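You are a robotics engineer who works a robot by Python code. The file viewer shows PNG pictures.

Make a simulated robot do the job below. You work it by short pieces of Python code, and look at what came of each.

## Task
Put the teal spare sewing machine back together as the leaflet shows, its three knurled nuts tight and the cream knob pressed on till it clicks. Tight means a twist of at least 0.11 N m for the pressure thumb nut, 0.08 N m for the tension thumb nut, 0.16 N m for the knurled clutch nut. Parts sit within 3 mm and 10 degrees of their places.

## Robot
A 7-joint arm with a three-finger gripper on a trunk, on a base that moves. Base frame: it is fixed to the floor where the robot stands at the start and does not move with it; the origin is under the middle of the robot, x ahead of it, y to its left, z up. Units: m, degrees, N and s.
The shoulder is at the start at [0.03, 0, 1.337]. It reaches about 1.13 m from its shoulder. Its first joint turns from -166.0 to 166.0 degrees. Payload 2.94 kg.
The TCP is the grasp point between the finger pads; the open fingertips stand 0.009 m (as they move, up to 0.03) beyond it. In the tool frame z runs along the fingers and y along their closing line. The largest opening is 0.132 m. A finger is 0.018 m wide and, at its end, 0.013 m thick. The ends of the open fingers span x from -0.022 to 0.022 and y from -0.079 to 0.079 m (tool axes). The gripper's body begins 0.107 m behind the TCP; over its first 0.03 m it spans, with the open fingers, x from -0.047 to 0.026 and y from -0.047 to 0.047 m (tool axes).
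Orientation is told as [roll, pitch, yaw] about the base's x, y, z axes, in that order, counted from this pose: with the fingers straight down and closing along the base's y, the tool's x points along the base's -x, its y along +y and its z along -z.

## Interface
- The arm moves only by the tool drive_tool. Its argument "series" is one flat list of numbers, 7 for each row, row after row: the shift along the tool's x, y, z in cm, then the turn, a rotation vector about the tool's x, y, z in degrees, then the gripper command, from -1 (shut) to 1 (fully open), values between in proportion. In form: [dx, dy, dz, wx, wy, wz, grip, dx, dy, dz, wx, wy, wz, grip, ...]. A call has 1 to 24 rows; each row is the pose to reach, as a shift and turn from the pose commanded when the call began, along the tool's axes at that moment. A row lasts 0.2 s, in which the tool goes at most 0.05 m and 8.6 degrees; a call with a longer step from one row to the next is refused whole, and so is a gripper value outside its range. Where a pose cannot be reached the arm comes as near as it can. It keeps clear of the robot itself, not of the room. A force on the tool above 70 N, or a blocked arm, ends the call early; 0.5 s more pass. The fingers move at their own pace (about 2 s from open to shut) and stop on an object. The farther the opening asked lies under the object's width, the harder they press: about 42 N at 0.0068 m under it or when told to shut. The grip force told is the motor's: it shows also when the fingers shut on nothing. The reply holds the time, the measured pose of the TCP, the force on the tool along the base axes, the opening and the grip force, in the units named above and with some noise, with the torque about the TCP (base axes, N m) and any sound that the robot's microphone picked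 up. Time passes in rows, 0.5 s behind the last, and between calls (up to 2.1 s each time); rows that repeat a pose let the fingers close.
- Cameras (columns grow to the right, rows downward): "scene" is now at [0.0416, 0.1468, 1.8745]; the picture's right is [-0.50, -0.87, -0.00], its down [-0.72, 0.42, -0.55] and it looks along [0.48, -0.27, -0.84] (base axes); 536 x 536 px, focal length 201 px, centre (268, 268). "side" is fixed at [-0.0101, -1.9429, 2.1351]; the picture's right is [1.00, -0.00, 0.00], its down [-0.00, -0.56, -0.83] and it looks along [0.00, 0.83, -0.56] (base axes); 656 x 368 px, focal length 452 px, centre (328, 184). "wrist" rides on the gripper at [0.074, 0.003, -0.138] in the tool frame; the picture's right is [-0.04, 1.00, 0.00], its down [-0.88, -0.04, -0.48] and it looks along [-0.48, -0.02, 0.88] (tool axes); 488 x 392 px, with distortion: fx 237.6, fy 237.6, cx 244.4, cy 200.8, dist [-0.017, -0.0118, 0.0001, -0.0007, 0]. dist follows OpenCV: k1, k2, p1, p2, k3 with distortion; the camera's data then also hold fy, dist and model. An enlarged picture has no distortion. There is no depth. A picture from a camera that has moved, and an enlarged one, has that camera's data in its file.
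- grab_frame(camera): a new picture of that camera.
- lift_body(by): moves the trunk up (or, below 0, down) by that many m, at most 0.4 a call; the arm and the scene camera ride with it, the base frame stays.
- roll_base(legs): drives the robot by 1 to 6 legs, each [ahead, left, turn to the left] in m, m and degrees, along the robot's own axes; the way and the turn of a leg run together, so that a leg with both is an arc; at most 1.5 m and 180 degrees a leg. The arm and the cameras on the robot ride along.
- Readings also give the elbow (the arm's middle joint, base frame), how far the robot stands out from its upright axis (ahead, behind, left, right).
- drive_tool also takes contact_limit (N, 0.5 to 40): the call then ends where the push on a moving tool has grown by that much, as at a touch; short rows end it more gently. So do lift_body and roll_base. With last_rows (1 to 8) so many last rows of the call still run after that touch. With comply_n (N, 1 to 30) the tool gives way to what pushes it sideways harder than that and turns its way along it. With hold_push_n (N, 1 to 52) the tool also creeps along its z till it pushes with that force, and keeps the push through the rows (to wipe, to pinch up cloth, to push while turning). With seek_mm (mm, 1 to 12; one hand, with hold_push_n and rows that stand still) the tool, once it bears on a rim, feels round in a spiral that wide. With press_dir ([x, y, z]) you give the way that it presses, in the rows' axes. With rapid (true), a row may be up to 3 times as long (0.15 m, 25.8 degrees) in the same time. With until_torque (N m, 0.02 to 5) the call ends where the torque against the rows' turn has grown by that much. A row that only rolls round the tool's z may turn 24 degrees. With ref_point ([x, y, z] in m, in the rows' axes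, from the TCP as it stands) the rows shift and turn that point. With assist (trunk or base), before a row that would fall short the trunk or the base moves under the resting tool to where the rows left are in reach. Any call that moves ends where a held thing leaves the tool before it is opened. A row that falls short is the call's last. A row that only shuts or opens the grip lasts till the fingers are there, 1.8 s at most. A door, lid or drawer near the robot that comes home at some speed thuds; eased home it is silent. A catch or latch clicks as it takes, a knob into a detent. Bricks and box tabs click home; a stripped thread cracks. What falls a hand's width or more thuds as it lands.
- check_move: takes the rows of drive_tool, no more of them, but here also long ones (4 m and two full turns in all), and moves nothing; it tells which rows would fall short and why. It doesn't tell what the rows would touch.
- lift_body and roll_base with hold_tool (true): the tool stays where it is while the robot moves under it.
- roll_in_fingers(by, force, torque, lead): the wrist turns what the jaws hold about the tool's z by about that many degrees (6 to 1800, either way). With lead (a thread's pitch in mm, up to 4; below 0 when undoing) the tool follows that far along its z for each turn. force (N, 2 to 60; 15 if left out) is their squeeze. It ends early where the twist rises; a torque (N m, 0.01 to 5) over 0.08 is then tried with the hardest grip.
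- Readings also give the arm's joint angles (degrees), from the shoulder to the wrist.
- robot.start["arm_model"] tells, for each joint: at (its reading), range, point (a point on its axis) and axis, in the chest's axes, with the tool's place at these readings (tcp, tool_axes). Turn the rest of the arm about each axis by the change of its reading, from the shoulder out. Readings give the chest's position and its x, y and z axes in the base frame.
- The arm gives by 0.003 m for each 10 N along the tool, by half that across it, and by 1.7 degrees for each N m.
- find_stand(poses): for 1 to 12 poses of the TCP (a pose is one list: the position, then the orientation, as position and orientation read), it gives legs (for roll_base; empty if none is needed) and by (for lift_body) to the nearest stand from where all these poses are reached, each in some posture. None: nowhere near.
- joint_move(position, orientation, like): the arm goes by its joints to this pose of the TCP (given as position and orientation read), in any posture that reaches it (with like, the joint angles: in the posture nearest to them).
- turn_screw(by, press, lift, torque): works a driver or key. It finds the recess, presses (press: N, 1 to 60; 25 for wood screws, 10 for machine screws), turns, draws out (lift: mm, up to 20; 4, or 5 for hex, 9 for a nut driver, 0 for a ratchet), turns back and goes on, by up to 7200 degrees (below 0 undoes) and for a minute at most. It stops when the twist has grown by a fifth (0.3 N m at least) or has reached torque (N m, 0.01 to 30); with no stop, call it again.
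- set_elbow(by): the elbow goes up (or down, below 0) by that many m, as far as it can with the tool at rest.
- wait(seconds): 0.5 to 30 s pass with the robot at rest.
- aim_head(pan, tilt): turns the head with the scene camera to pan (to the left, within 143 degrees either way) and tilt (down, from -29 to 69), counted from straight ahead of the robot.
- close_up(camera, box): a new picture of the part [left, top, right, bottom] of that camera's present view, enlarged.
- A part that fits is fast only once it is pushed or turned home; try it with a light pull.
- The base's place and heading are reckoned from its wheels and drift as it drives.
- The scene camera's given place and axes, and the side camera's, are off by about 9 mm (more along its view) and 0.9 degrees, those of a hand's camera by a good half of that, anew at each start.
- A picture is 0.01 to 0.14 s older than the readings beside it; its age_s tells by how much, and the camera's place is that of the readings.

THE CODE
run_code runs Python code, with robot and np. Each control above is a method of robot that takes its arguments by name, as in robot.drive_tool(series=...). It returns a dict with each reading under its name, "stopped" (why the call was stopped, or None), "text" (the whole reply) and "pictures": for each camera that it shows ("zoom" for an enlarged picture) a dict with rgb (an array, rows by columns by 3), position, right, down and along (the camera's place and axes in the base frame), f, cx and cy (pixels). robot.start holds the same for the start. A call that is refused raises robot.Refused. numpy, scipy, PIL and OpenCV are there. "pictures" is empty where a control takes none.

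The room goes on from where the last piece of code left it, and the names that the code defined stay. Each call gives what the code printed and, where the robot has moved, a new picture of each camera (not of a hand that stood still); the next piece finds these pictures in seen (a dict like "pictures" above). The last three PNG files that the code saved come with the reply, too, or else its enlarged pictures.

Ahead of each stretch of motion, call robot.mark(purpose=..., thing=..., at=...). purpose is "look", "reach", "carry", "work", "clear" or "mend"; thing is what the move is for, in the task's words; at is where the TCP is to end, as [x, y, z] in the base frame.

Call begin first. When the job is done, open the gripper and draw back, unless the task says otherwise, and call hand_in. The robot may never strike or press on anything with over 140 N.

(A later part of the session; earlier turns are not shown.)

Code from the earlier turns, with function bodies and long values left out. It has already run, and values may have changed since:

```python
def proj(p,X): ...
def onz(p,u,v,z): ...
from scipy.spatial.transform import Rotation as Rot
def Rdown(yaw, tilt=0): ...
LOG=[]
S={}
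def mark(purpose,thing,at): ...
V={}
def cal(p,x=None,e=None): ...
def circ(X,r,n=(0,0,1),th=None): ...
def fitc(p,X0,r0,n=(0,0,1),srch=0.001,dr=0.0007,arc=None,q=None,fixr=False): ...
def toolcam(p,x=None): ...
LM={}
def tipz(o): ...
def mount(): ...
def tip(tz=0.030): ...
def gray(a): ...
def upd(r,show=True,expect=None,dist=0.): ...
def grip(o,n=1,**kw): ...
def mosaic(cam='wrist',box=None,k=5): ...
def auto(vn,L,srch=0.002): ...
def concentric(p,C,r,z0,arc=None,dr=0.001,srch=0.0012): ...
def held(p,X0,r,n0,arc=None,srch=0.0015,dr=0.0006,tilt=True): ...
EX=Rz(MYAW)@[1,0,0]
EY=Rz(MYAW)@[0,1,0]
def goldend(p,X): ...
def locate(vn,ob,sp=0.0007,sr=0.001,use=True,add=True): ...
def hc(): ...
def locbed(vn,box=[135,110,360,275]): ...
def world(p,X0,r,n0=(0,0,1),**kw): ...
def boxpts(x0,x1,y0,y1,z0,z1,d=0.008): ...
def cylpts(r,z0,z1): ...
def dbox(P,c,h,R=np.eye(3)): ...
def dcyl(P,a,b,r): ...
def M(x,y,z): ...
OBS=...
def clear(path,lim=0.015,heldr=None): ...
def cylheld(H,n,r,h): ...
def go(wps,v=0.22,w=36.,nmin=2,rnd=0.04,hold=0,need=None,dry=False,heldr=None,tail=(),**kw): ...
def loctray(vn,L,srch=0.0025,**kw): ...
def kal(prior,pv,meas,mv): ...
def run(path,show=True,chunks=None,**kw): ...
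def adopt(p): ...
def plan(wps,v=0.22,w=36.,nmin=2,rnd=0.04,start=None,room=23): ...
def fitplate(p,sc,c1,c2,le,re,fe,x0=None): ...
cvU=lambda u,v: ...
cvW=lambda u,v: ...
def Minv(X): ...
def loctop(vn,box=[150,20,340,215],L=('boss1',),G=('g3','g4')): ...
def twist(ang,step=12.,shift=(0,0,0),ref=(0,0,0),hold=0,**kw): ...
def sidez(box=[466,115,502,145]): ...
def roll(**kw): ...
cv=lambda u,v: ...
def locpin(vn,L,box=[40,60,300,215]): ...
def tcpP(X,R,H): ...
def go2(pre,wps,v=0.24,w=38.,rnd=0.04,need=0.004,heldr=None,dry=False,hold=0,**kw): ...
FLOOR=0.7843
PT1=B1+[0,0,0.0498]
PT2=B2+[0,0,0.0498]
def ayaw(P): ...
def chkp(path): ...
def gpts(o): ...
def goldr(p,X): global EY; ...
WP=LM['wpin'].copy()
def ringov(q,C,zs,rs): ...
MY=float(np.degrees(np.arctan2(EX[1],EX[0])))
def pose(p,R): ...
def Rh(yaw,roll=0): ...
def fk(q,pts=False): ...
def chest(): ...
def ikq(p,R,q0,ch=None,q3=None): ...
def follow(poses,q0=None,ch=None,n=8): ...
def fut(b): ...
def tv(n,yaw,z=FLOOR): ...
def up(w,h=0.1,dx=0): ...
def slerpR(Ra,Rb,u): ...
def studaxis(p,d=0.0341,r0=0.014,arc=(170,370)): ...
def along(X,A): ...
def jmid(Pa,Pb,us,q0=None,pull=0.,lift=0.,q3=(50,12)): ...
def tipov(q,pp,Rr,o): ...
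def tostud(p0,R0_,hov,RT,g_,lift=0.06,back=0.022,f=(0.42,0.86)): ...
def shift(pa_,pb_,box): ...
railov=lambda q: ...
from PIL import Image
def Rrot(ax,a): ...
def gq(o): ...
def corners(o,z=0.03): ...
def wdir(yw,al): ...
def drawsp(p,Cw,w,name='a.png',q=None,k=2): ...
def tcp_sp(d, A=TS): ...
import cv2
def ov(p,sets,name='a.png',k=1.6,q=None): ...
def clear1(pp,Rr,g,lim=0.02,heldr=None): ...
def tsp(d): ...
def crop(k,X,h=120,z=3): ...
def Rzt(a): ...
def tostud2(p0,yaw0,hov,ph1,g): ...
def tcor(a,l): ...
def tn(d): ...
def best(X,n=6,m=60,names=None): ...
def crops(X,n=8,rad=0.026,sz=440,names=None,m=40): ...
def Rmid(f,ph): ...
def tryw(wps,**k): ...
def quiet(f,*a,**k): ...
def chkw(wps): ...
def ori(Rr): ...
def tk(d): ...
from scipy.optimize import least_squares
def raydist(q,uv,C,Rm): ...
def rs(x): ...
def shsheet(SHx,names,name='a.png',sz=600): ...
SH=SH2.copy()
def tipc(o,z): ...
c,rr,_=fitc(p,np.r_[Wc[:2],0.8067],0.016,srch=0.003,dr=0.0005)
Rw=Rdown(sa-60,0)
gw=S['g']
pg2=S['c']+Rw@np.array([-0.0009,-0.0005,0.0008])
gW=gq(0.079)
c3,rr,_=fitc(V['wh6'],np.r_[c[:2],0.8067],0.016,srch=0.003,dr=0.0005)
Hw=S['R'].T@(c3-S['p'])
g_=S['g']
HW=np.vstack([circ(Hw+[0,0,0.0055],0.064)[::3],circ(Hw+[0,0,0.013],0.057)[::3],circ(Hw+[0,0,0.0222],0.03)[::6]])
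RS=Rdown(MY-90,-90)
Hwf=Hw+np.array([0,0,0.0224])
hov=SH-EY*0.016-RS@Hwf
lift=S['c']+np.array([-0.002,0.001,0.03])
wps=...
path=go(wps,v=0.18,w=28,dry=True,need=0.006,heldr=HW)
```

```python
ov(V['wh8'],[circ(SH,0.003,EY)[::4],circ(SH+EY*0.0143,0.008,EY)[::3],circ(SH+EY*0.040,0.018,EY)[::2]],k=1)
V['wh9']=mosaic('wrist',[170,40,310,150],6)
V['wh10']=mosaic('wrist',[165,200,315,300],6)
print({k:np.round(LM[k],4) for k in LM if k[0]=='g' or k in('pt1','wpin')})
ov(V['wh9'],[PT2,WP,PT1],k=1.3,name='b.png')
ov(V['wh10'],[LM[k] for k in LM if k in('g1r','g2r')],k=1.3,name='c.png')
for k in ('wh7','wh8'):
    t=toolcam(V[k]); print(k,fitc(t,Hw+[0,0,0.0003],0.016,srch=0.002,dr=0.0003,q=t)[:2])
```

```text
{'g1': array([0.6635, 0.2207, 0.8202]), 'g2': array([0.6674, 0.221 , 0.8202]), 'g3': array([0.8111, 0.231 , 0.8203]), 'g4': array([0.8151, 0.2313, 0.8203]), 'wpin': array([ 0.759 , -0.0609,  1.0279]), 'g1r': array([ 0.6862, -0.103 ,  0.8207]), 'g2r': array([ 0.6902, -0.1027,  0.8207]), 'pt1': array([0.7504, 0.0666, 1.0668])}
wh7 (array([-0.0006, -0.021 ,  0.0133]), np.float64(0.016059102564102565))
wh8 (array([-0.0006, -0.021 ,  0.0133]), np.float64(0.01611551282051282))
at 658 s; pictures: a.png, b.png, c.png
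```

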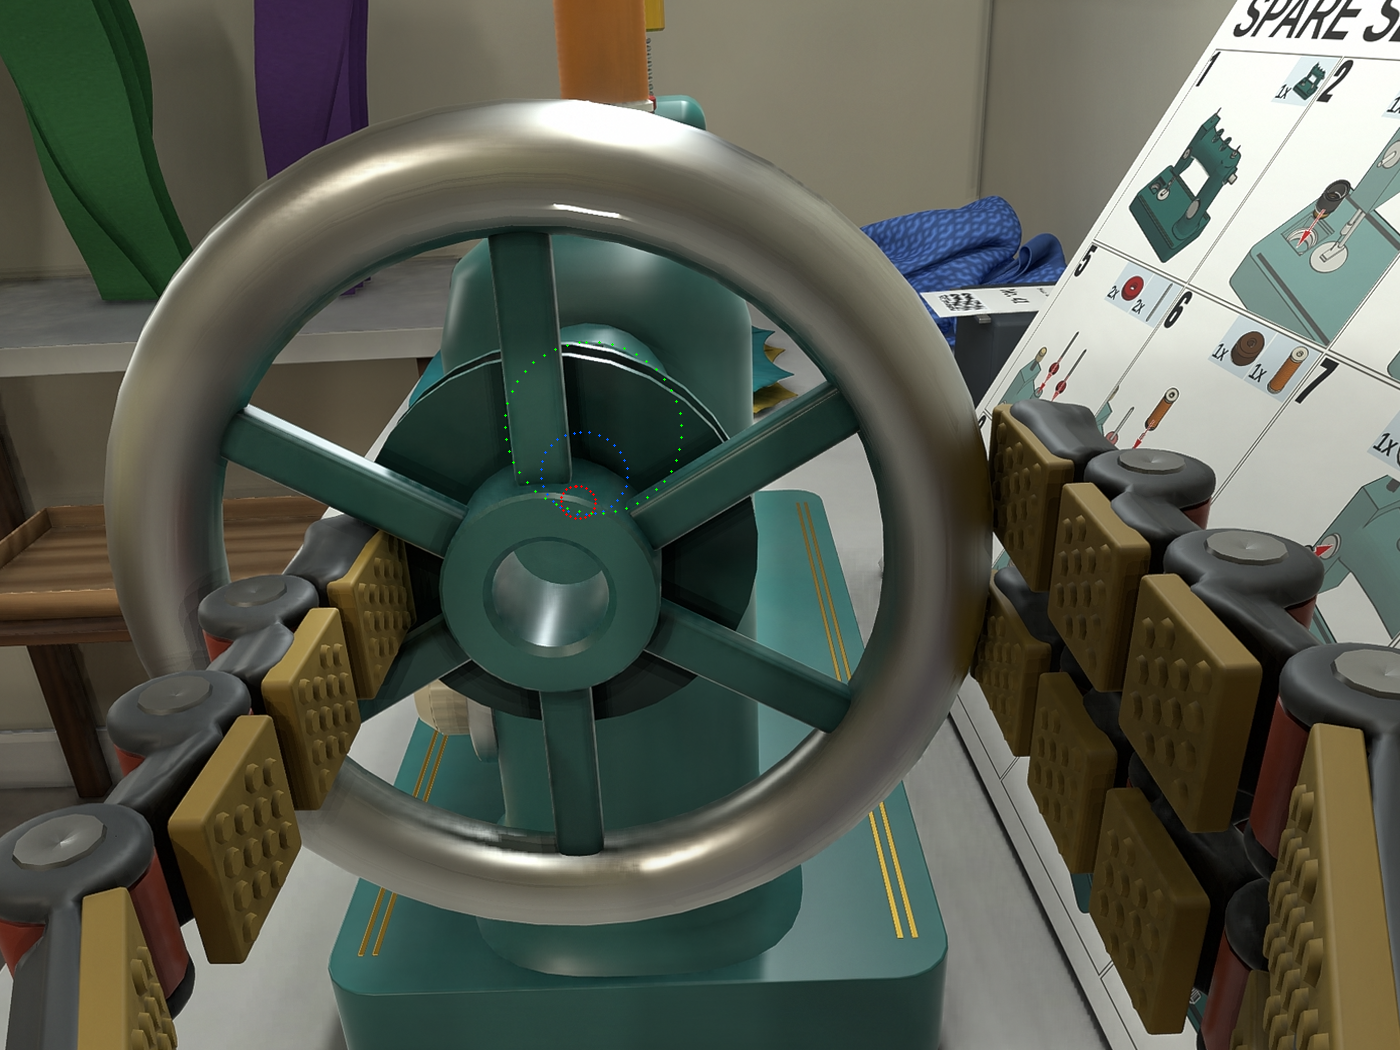

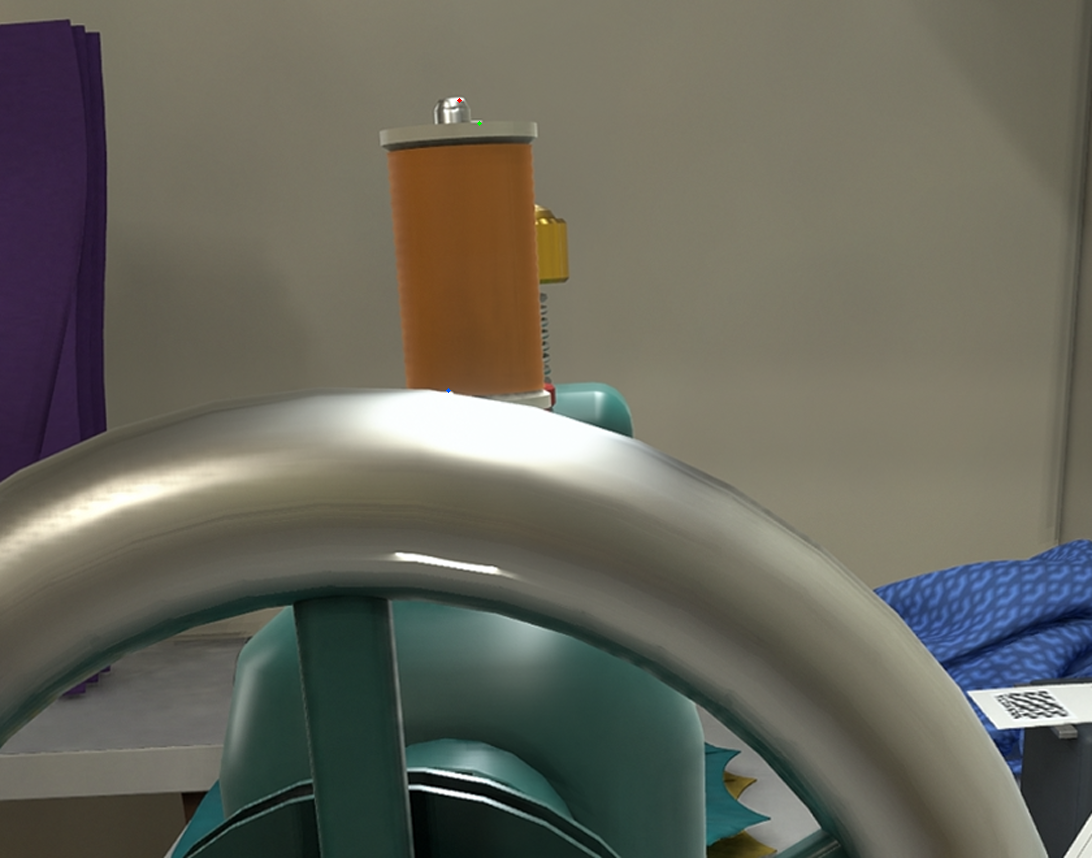

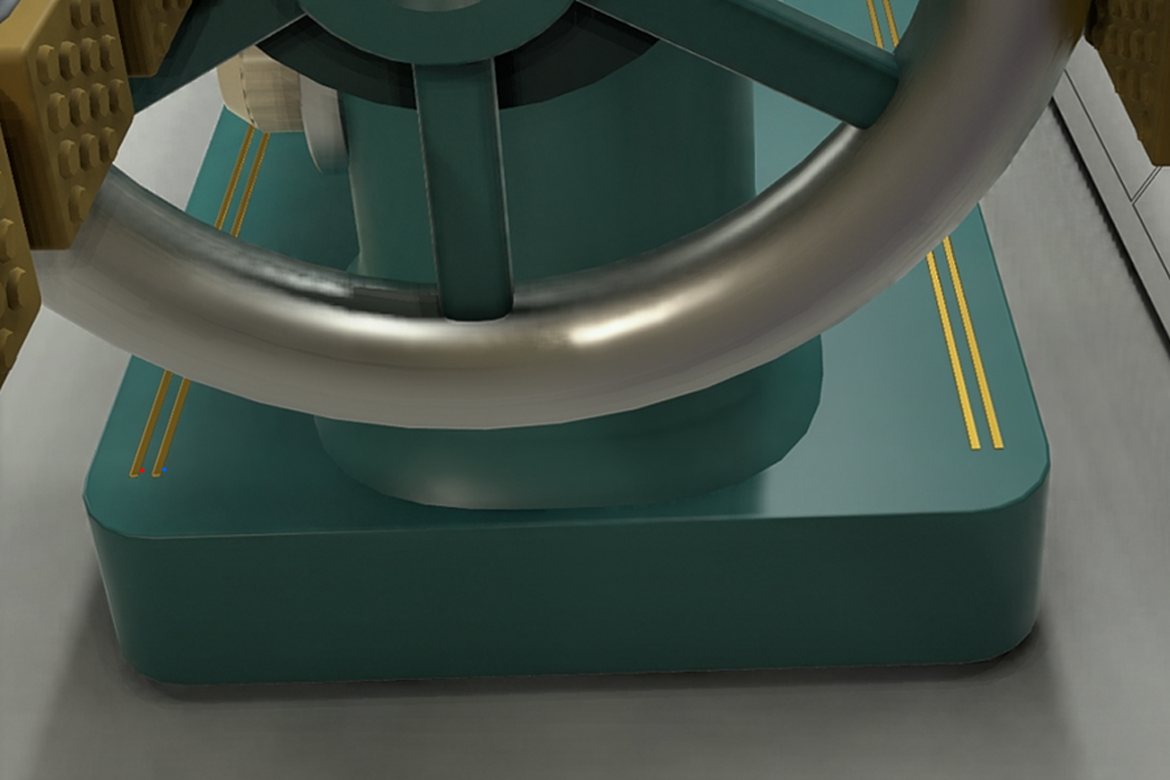

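```python
g3r=LM['g2r']+(LM['g3']-LM['g2']); g4r=LM['g2r']+(LM['g4']-LM['g2'])
obs=[('wh10',LM['g1r'],(134/1.3,476/1.3),1.),('wh10',LM['g2r'],(157/1.3,475.5/1.3),1.),('wh10',g3r,(976/1.3,448.5/1.3),1.),('wh10',g4r,(998.5/1.3,448/1.3),1.),('wh9',np.r_[PT2[:2],1.0668],(451.5/1.3,97/1.3),2.)]
def solvecam(obs,sp=0.0008,sr=0.15):
    def mv(q,x):
        q=dict(q); Rr=Rot.from_rotvec(np.radians(x[3:])).as_matrix()
        q['position']=S['p']+Rr@(q['position']-S['p'])+x[:3]/1000
        for k in ('right','down','along'): q[k]=Rr@q[k]
        return q
    def rs(x):
        r=[(proj(mv(cal(V[k]),x),X)-np.array(uv))/s for k,X,uv,s in obs]
        return np.r_[np.concatenate(r),x[:3]/(sp*1000),x[3:]/sr]
    s=least_squares(rs,np.zeros(6)); print(np.round(s.x,2),np.round(s.fun[:-6],1)); return s.x
x=solvecam(obs)
pt=S['p']+x[:3]/1000; Rt=Rot.from_rotvec(np.radians(x[3:])).as_matrix()@S['R']
Hw=np.array([-0.0005,-0.0210,0.0131]); Hwf=Hw+[0,0,0.0224]
X=pt+Rt@Hwf-SH; print('face',np.round([X@EY*1000,X@EX*1000,X[2]*1000],2),'axis err deg',np.degrees([Rt[:,2]@EX,Rt[2,2]]))
print(S['p']-S['c'], LOG[-2]['orientation'],LOG[-3]['orientation'],LOG[-4]['orientation'])
```

```text
[ 0.92  0.87  0.76 -0.05 -0.08 -0.1 ] [-0.5 -0.4 -0.8 -0.5  0.6 -0.1  1.1 -0.2 -0.2  1.4]
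face [-15.39   0.03   1.25] axis err deg [0.1386 0.0947]
[-0.0003 -0.0001  0.0001] [9.6, 46.9, -64.7] [-0.2, -0.1, -54.8] [0.2, 0.0, -55.1]
at 658 s; pictures: none, as the robot has not moved
```

```python
c0=S['c'].copy(); dz=np.array([0,0,-0.0011])
def tw_(d): return c0+dz+EY*(d+0.0154)
mark('carry','handwheel',tw_(0.0395))
ds=list(np.arange(-0.012,0.0125,0.004))+list(np.arange(0.0145,0.0425,0.0035))
r_=run([(tw_(d),RS,g_) for d in ds],contact_limit=5)
X=S['p']+x[:3]/1000+S['R']@Hwf-SH; print('face',np.round([X@EY*1000,X@EX*1000,X[2]*1000],2))
V['wh11']=mosaic('wrist',[150,110,300,250],6)
Image.fromarray(V['wh11']['rgb']).save('a.png')
```

```text
t 661.5 p [0.7843, -0.1449, 0.9702] o [73.6, 89.8, -12.5] F [-0.4, -0.7, -4.6] T [-0.11, -0.13, 0.03] open 0.0872 gf 41.0 stop stopped in row 16: the force on the tool changed by as much as was asked; the commanded pose now lies on the row's line, as far along as the tool got ["stopped in row 16: the force on the tool changed by as much as was asked; the commanded pose now lies on the row's line, as far along as the tool got"]
   meas err mm [-0.2 -1.3 -0.1] q [29.2 33.8 33.3 95.8 82.4 92.3 16.3] elbow [0.6379, -0.402, 1.3582]
face [41.28 -0.03 -0.36]
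at 662 s; pictures: scene, wrist, side, a.png
```

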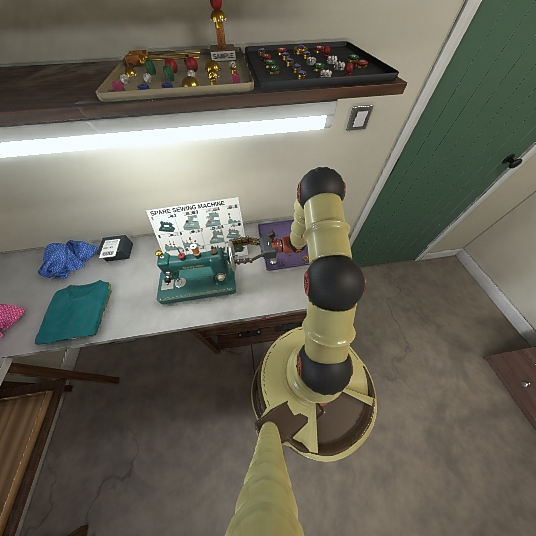

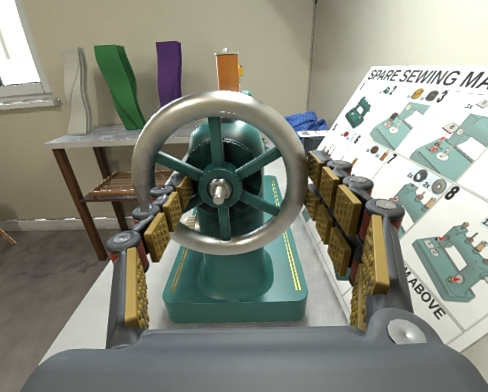

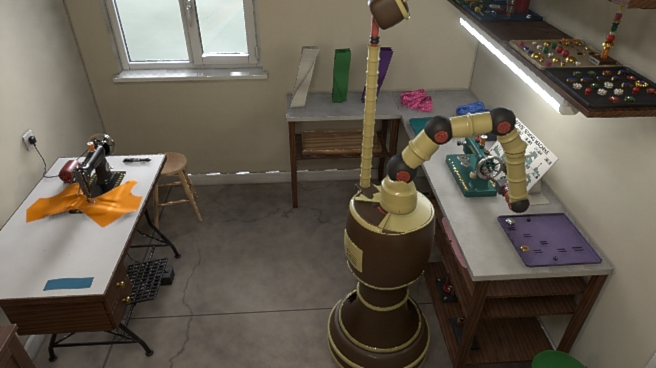

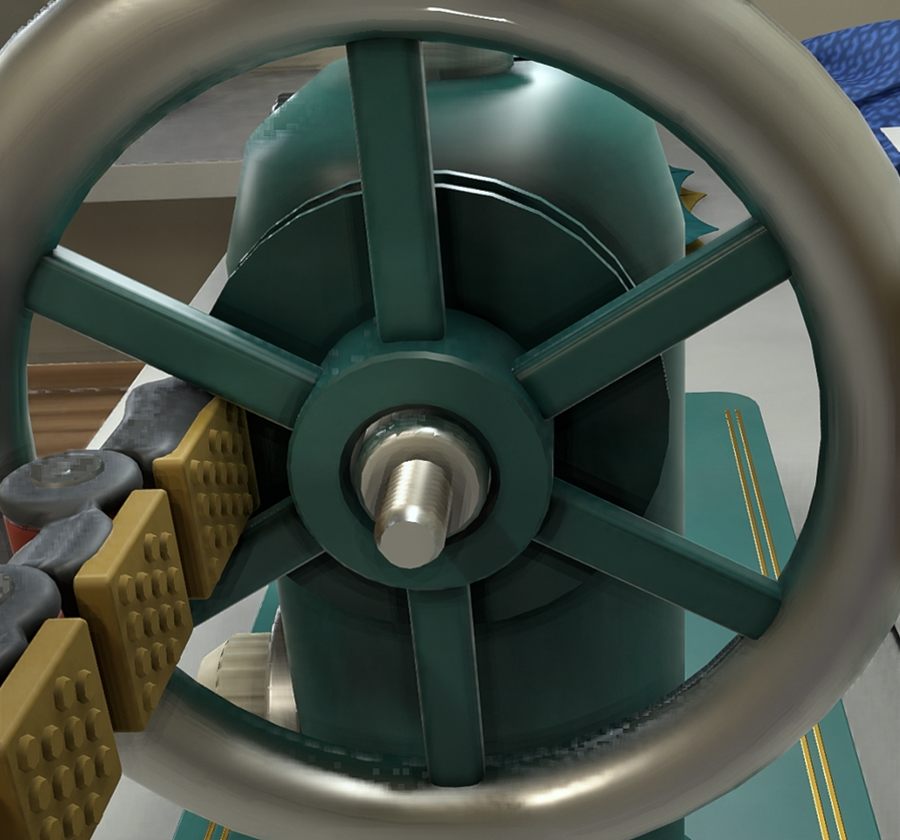

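```python
mark('clear','handwheel',S['c']-EY*0.04)
r_=grip(gq(0.099),1)
V['wh12']=mosaic('wrist',[150,110,300,250],6)
Image.fromarray(V['wh12']['rgb']).save('a.png')
WA=LM['washer']; print(WA)
Image.fromarray(crops(WA,rad=0.022,m=60)).save('b.png')
Xw=S['p']+x[:3]/1000+S['R']@Hw-SH; print('hub face along',Xw@EY)
```

```text
t 662.7 p [0.7854, -0.1446, 0.9712] o [80.5, 89.9, -5.6] F [0.5, 0.7, -1.2] T [-0.01, -0.01, -0.03] open 0.0987 gf 0.0 stop None ['mean force: [0.05, -0.59, -2.2]']
[ 0.8502 -0.4898  0.7868]
[(7755, 'sc'), (7751, 'sb'), (7111, 'spi'), (6900, 'sph'), (6842, 'dA5'), (6667, 'k1'), (6664, 'spg'), (6006, 'Q')]
hub face along 0.019016277855777863
at 663 s; pictures: scene, wrist, side, a.png, b.png
```

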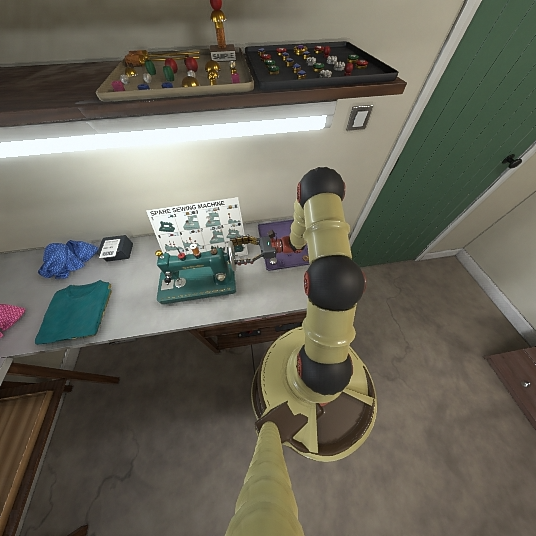

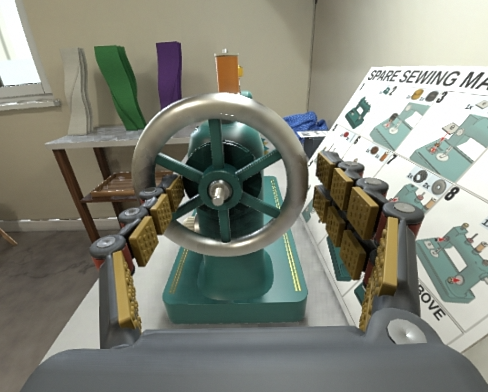

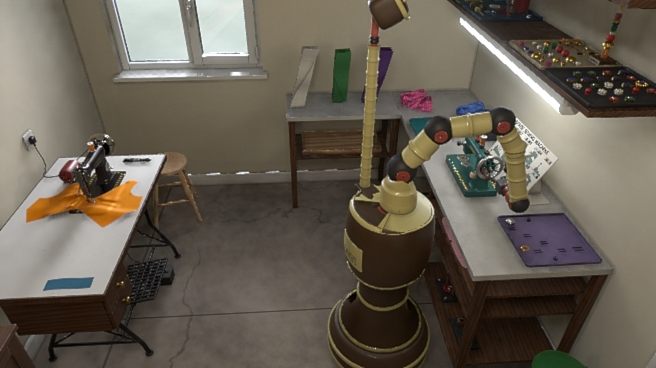

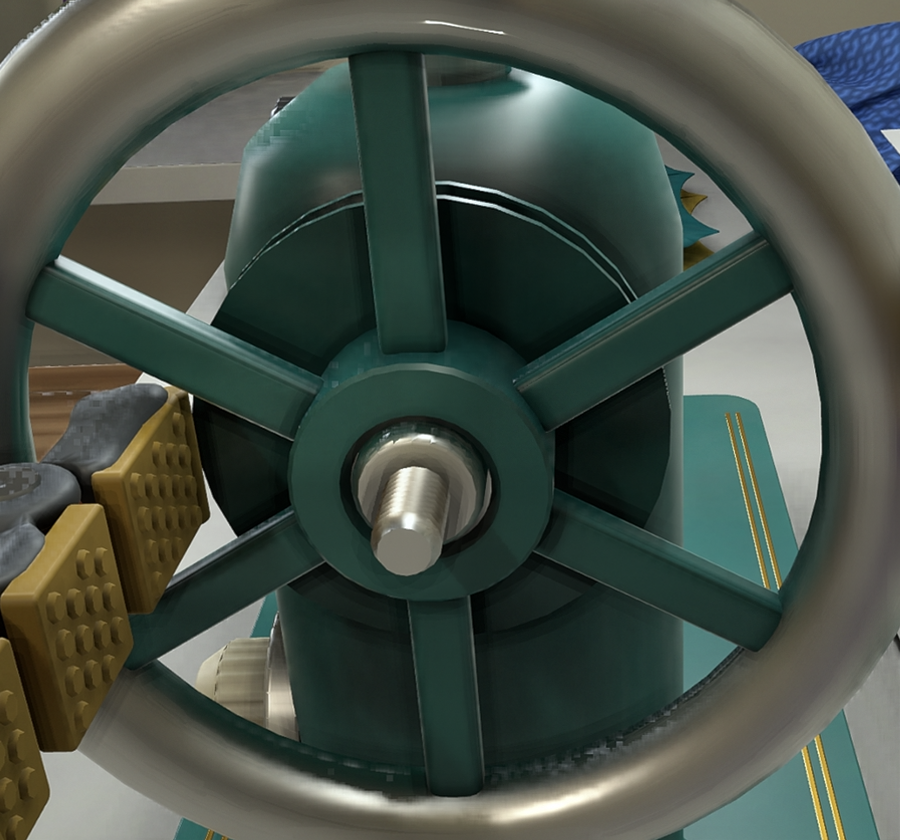

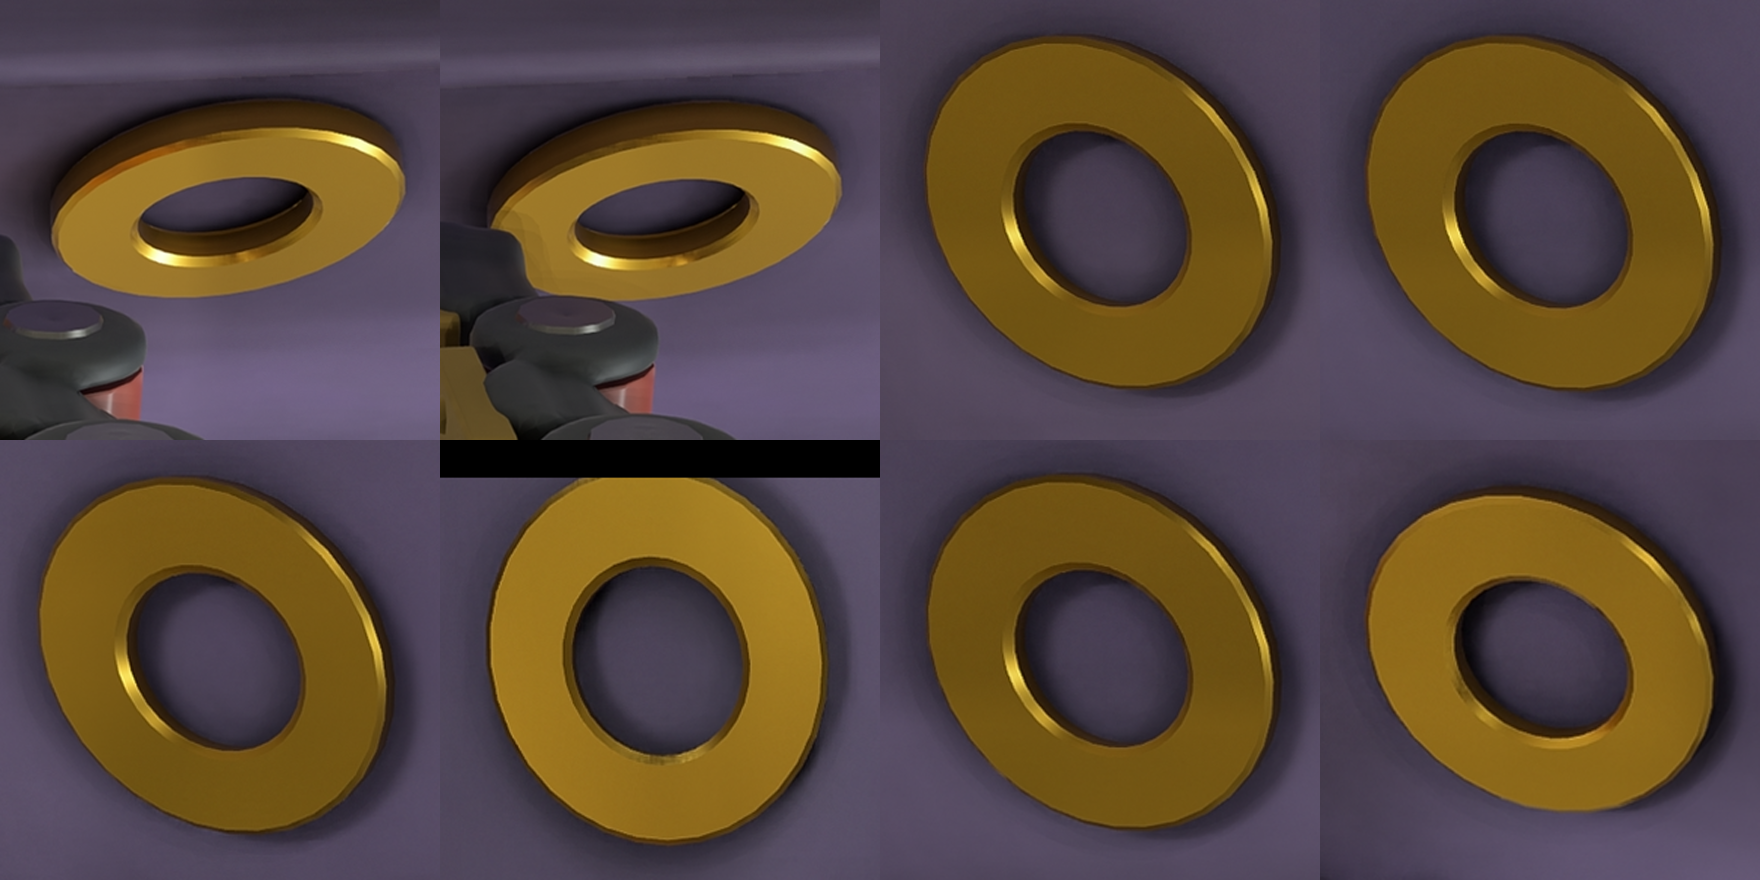

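```python
for k in ('sc','spi','k1','dA5','Q'):
    out=[]
    for z in (0.787,0.788,0.789):
        c_,rr,_=fitc(V[k],np.r_[WA[:2],z],0.0092,srch=0.003,dr=0.0003); out.append(np.round([c_[0]*1000,c_[1]*1000,rr*2000],1))
    print(k,*out)
q=cal(V['sc']); s=7755; h=int(s*0.022); u=proj(q,WA); x0,y0=int(u[0])-h,int(u[1])-h; z=1100/(2*h)
im=cv2.resize(crop('sc',WA,h,1),(1100,1100),interpolation=cv2.INTER_CUBIC)
c_,rr,_=fitc(V['sc'],np.r_[WA[:2],0.7883],0.0092,srch=0.003,dr=0.0003)
for dz,r,col in ((0,0.0162,(255,0,0)),(-0.0007,0.0168,(0,255,0)),(-0.003,0.0168,(0,90,255)),(-0.004,0.0168,(255,255,255))):
    for P in circ(c_+[0,0,dz],r)[::2]:
        w=proj(q,P); cv2.circle(im,(int((w[0]-x0+.5)*z),int((w[1]-y0+.5)*z)),2,col,-1)
Image.fromarray(im).save('a.png')
```

```text
sc [ 850.5 -489.3   18.5] [ 848.6 -490.    18.3] [ 846.9 -490.6   18.1]
spi [ 850.1 -489.6   17.2] [ 850.1 -489.8   18.5] [ 849.9 -489.3   18.4]
k1 [ 849.7 -490.2   18.6] [ 849.8 -490.1   18.5] [ 850.  -490.    18.4]
dA5 [ 850.3 -490.3   17.2] [ 850.1 -489.9   17.2] [ 850.2 -490.    18.5]
Q [ 850.  -489.7   17.2] [ 849.7 -489.2   17.2] [ 849.3 -488.9   17.2]
at 663 s; pictures: a.png
```

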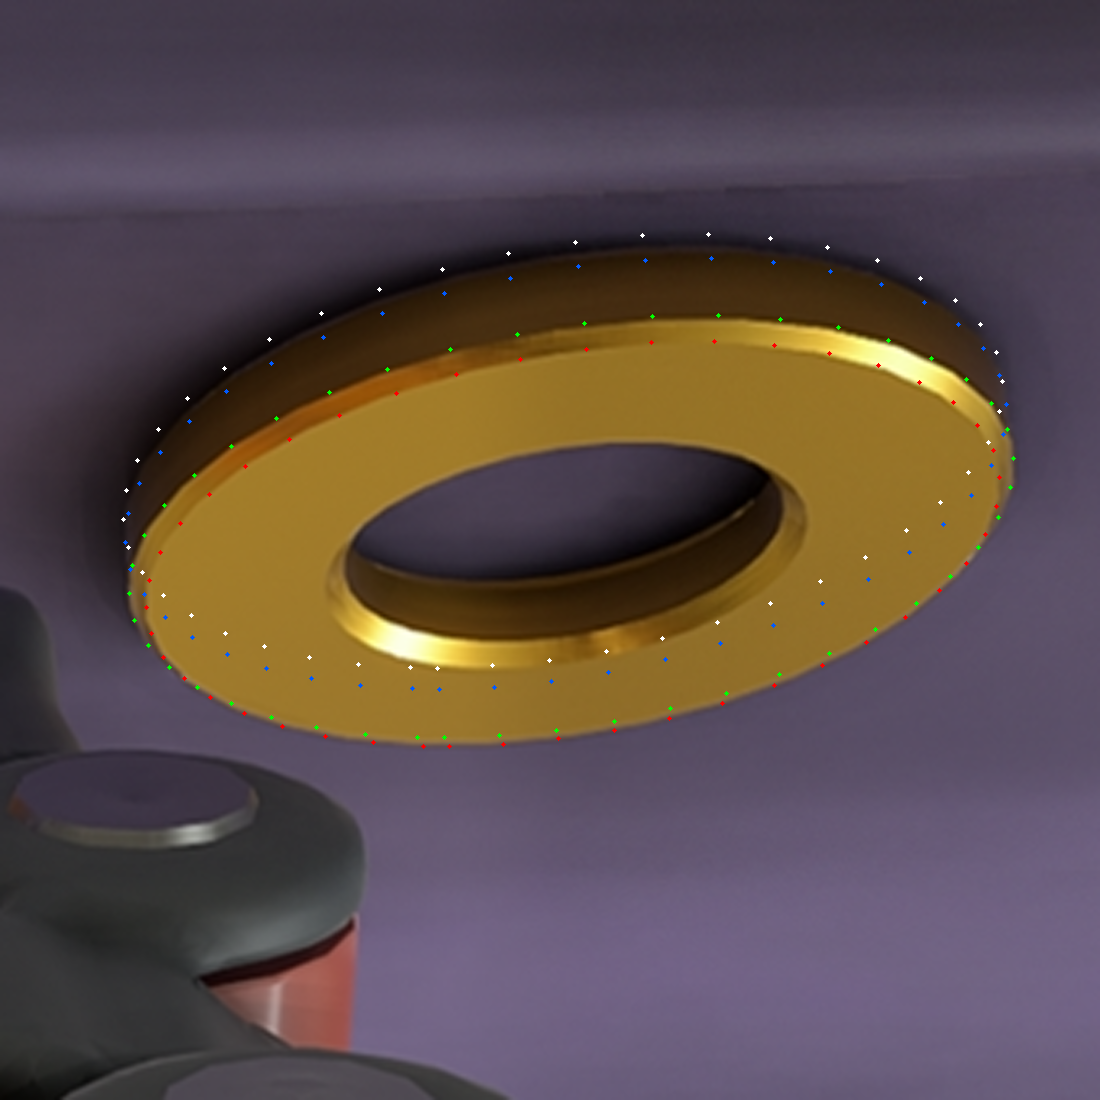

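```python
WA=np.array([0.8500,-0.4899,0.7883]); LM['washer']=WA
SHt=SH-x[:3]/1000   # shaft tip in the arm's own readings with the camera on top
def dwheel(P):
    d=P-(SH+EY*0.0235); a=d@EY; r=np.linalg.norm(d-np.outer(a,EY),axis=1)
    return np.minimum(np.hypot(r-0.0565,a)-0.0078,dcyl(P,SH+EY*0.018,SH+EY*0.04,0.016))
OBS['mwheel']=dwheel
Ra=Rdown(-40,0)
clear1(np.r_[WA[:2],FLOOR+0.0305],Ra,0.042)
hova=np.r_[WA[:2],FLOOR+0.030+0.016]
S['c']=S['p'].copy(); c0=S['c'].copy(); g0=S['g']
wps=[(c0-EY*0.06,RS,g0),(np.array([0.805,-0.31,0.955]),slerpR(RS,Ra,0.25),0.07),(hova+np.array([-0.004,0.015,0.035]),slerpR(RS,Ra,0.97),0.042),(hova,Ra,0.042)]
path=go(wps,v=0.22,w=36,dry=True,need=0.002,rnd=0.025)
print([np.round(RS.T@(w[0]-c0)*1000) for w in path[:5]])
if chkp(path):
    mark('reach','brass washer',hova)
    r_=go(wps,v=0.22,w=36,need=0.002,rnd=0.025)
V['wa1']=mosaic('wrist',[170,110,330,240],5)
c,rr,_=fitc(V['wa1'],WA,0.0092,srch=0.003,dr=0.0002); print(c-WA,rr)
ov(V['wa1'],[circ(c,rr)[::3],circ(c-[0,0,0.0006],0.0168)[::2]],k=1.5)
```

```text
clearance {'bench': (0.006, 0), 'tray': (0.0007, 0), 'rimF': (0.0087, 0)} rows 1
clearance {'shaft': (0.0149, 2), 'rimF': (0.0103, 21), 'mwheel': (0.0056, 0)} rows 22
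[array([-0., -0., -7.]), array([ -0.,  -0., -28.]), array([ -1.,   0., -60.]), array([ -4.,   3., -92.]), array([  -9.,    5., -122.])]
every row is in reach
clearance {'shaft': (0.0149, 2), 'rimF': (0.0103, 21), 'mwheel': (0.0056, 0)} rows 22
t 667.3 p [0.8511, -0.4884, 0.8294] o [0.2, 0.5, -40.0] F [-0.6, -0.4, 0.3] T [0.04, 0.04, 0.04] open 0.0413 gf 0.2 stop None []
   meas err mm [ 1.   1.4 -1.2] q [36.6 24.1 31.4 90.2  0.8 34.4 27.8] elbow [0.5826, -0.4399, 1.4159]
[-0.0013 -0.0001  0.    ] 0.0087195
at 667 s; pictures: scene, wrist, side, a.png
```

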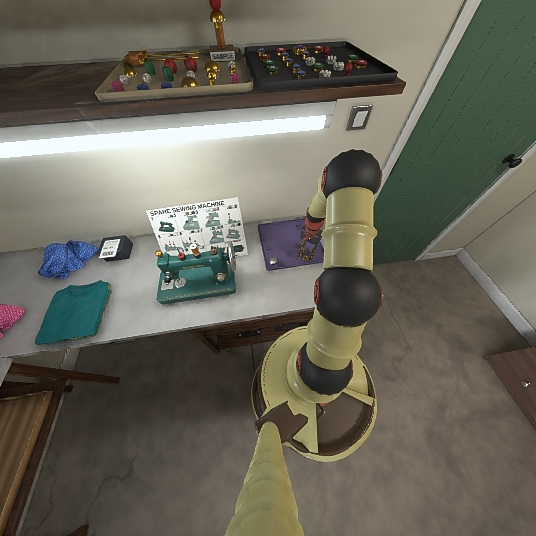

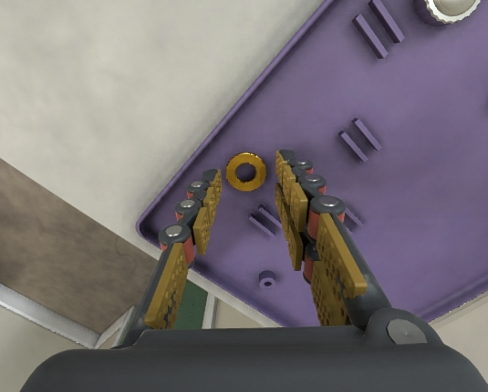

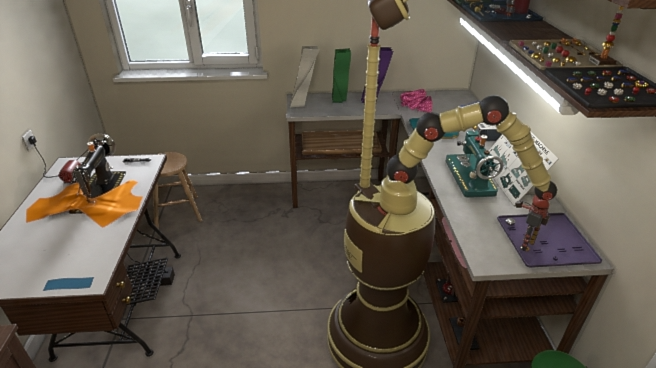

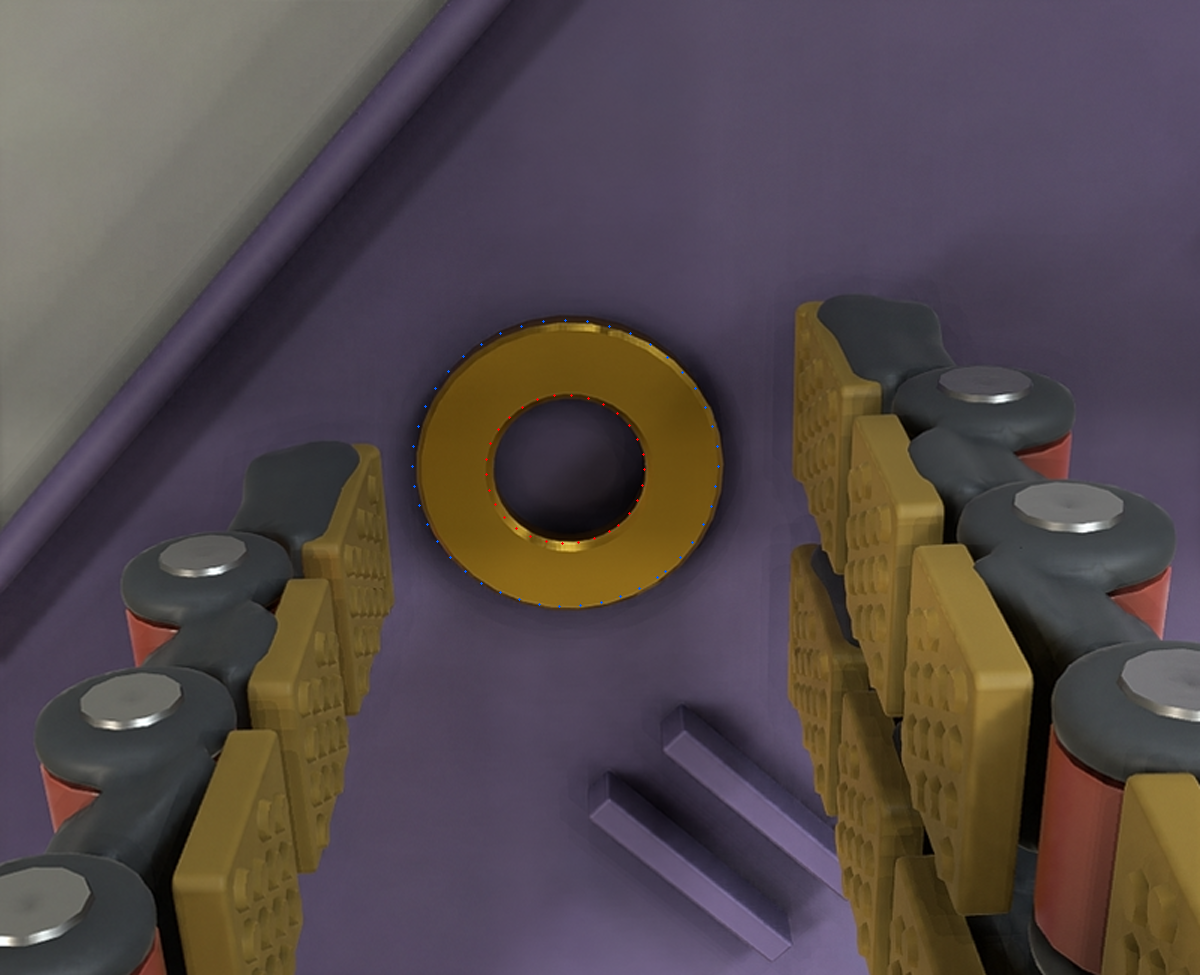

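```python
q=cal(V['wa1']); C=onz(q,570/1.5,463.5/1.5,0.7877); print(C-WA)
pga=np.r_[C[:2],FLOOR+0.030]-Ra[:,1]*0.0002
mark('reach','brass washer',pga)
g0=S['g']; dp=S['c']-S['p']
path=[(np.r_[pga[:2]+dp[:2],z],Ra,g0) for z in (0.8255,0.8215,0.818,0.8158,0.8143,0.8130)]
r_=run(path,contact_limit=3)
V['wa2']=mosaic('wrist',[190,130,310,230],5)
t=toolcam(V['wa2'])
ov(V['wa2'],[circ(np.array([0,0,0.0266]),0.0168)[::2]],q=t,k=2); print(S['p'],S['c'])
```

```text
[-0.0013  0.0007 -0.0006]
t 668.7 p [0.8484, -0.4911, 0.815] o [0.0, -0.2, -39.9] F [0.2, -0.6, 0.5] T [0.0, 0.04, -0.01] open 0.0413 gf 0.0 stop None []
   meas err mm [-0.5 -1.8  1.2] q [36.7 25.  32.3 90.1  0.1 32.2 28.3] elbow [0.5907, -0.4369, 1.4126]
[ 0.8481 -0.4907  0.8138] [ 0.8482 -0.4904  0.8136]
at 669 s; pictures: scene, wrist, side, a.png
```

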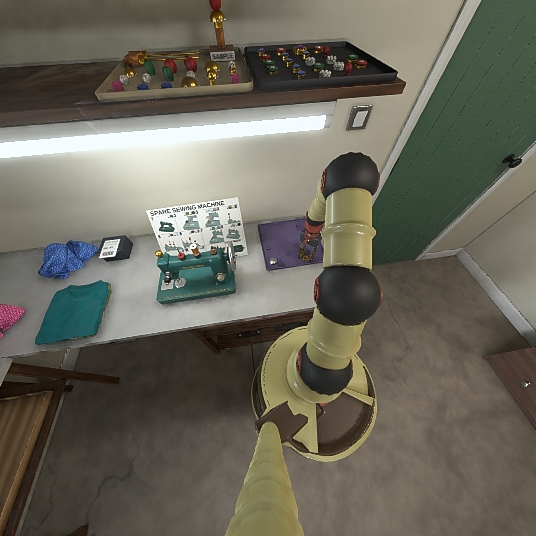

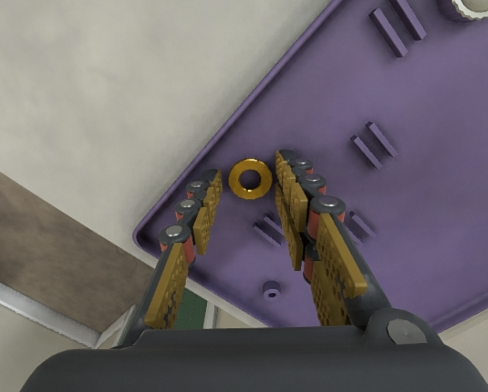

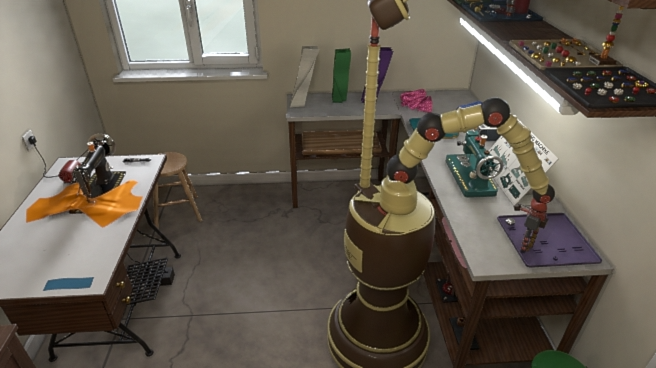

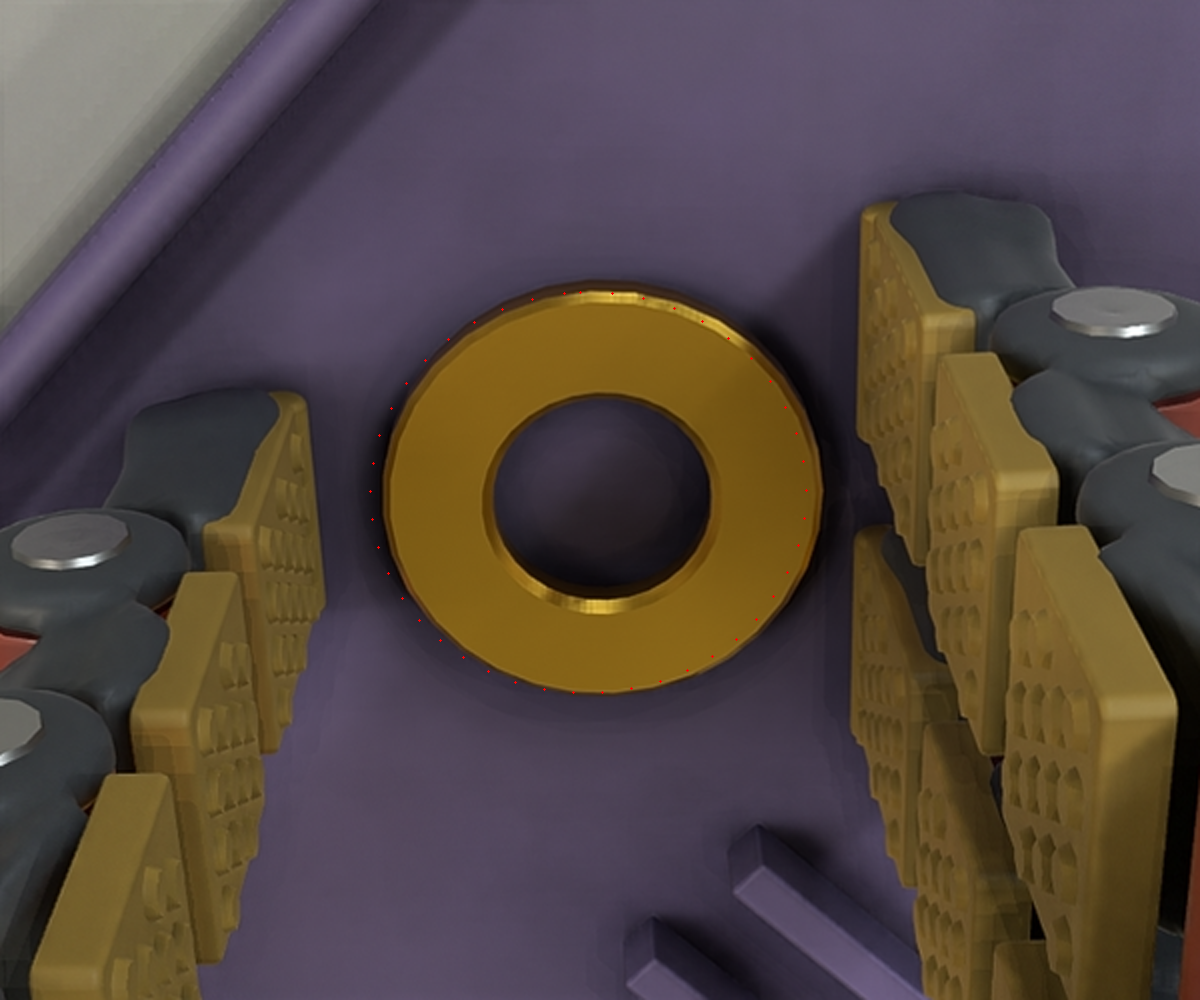

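```python
gA=gq(0.0298)
pc=S['c']+Ra[:,1]*0.0008
r_=run([(pc,Ra,g0)]*4+[(pc,Ra,gA)]*5,hold_push_n=6)
V['wa3']=mosaic('wrist',[190,130,310,230],5)
t=toolcam(V['wa3'])
res=fitc(t,np.array([0,0.0002,0.0266]),0.0168,srch=0.001,dr=0.0003,q=t,arc=(30,150)); print(res)
ov(V['wa3'],[circ(np.array([0,0.0002,0.0266]),0.0168)[::2]],q=t,k=2); print(S['p'],S['c'])
```

```text
t 671.4 p [0.8492, -0.4904, 0.8143] o [0.0, -0.1, -39.9] F [1.4, 1.9, 6.8] T [0.01, 0.02, -0.01] open 0.033 gf 16.1 stop None ['mean force: [-0.22, 0.71, 6.01]']
   meas err mm [ 1.3 -0.9  0.4] q [36.6 25.3 32.2 89.8  0.2 32.5 28.3] elbow [0.5911, -0.4387, 1.4126]
(array([0.0004, 0.0001, 0.0266]), np.float64(0.017245), array([293.936 , 247.7049]))
[ 0.8501 -0.4907  0.814 ] [ 0.8501 -0.4907  0.814 ]
at 671 s; pictures: scene, wrist, side, a.png
```

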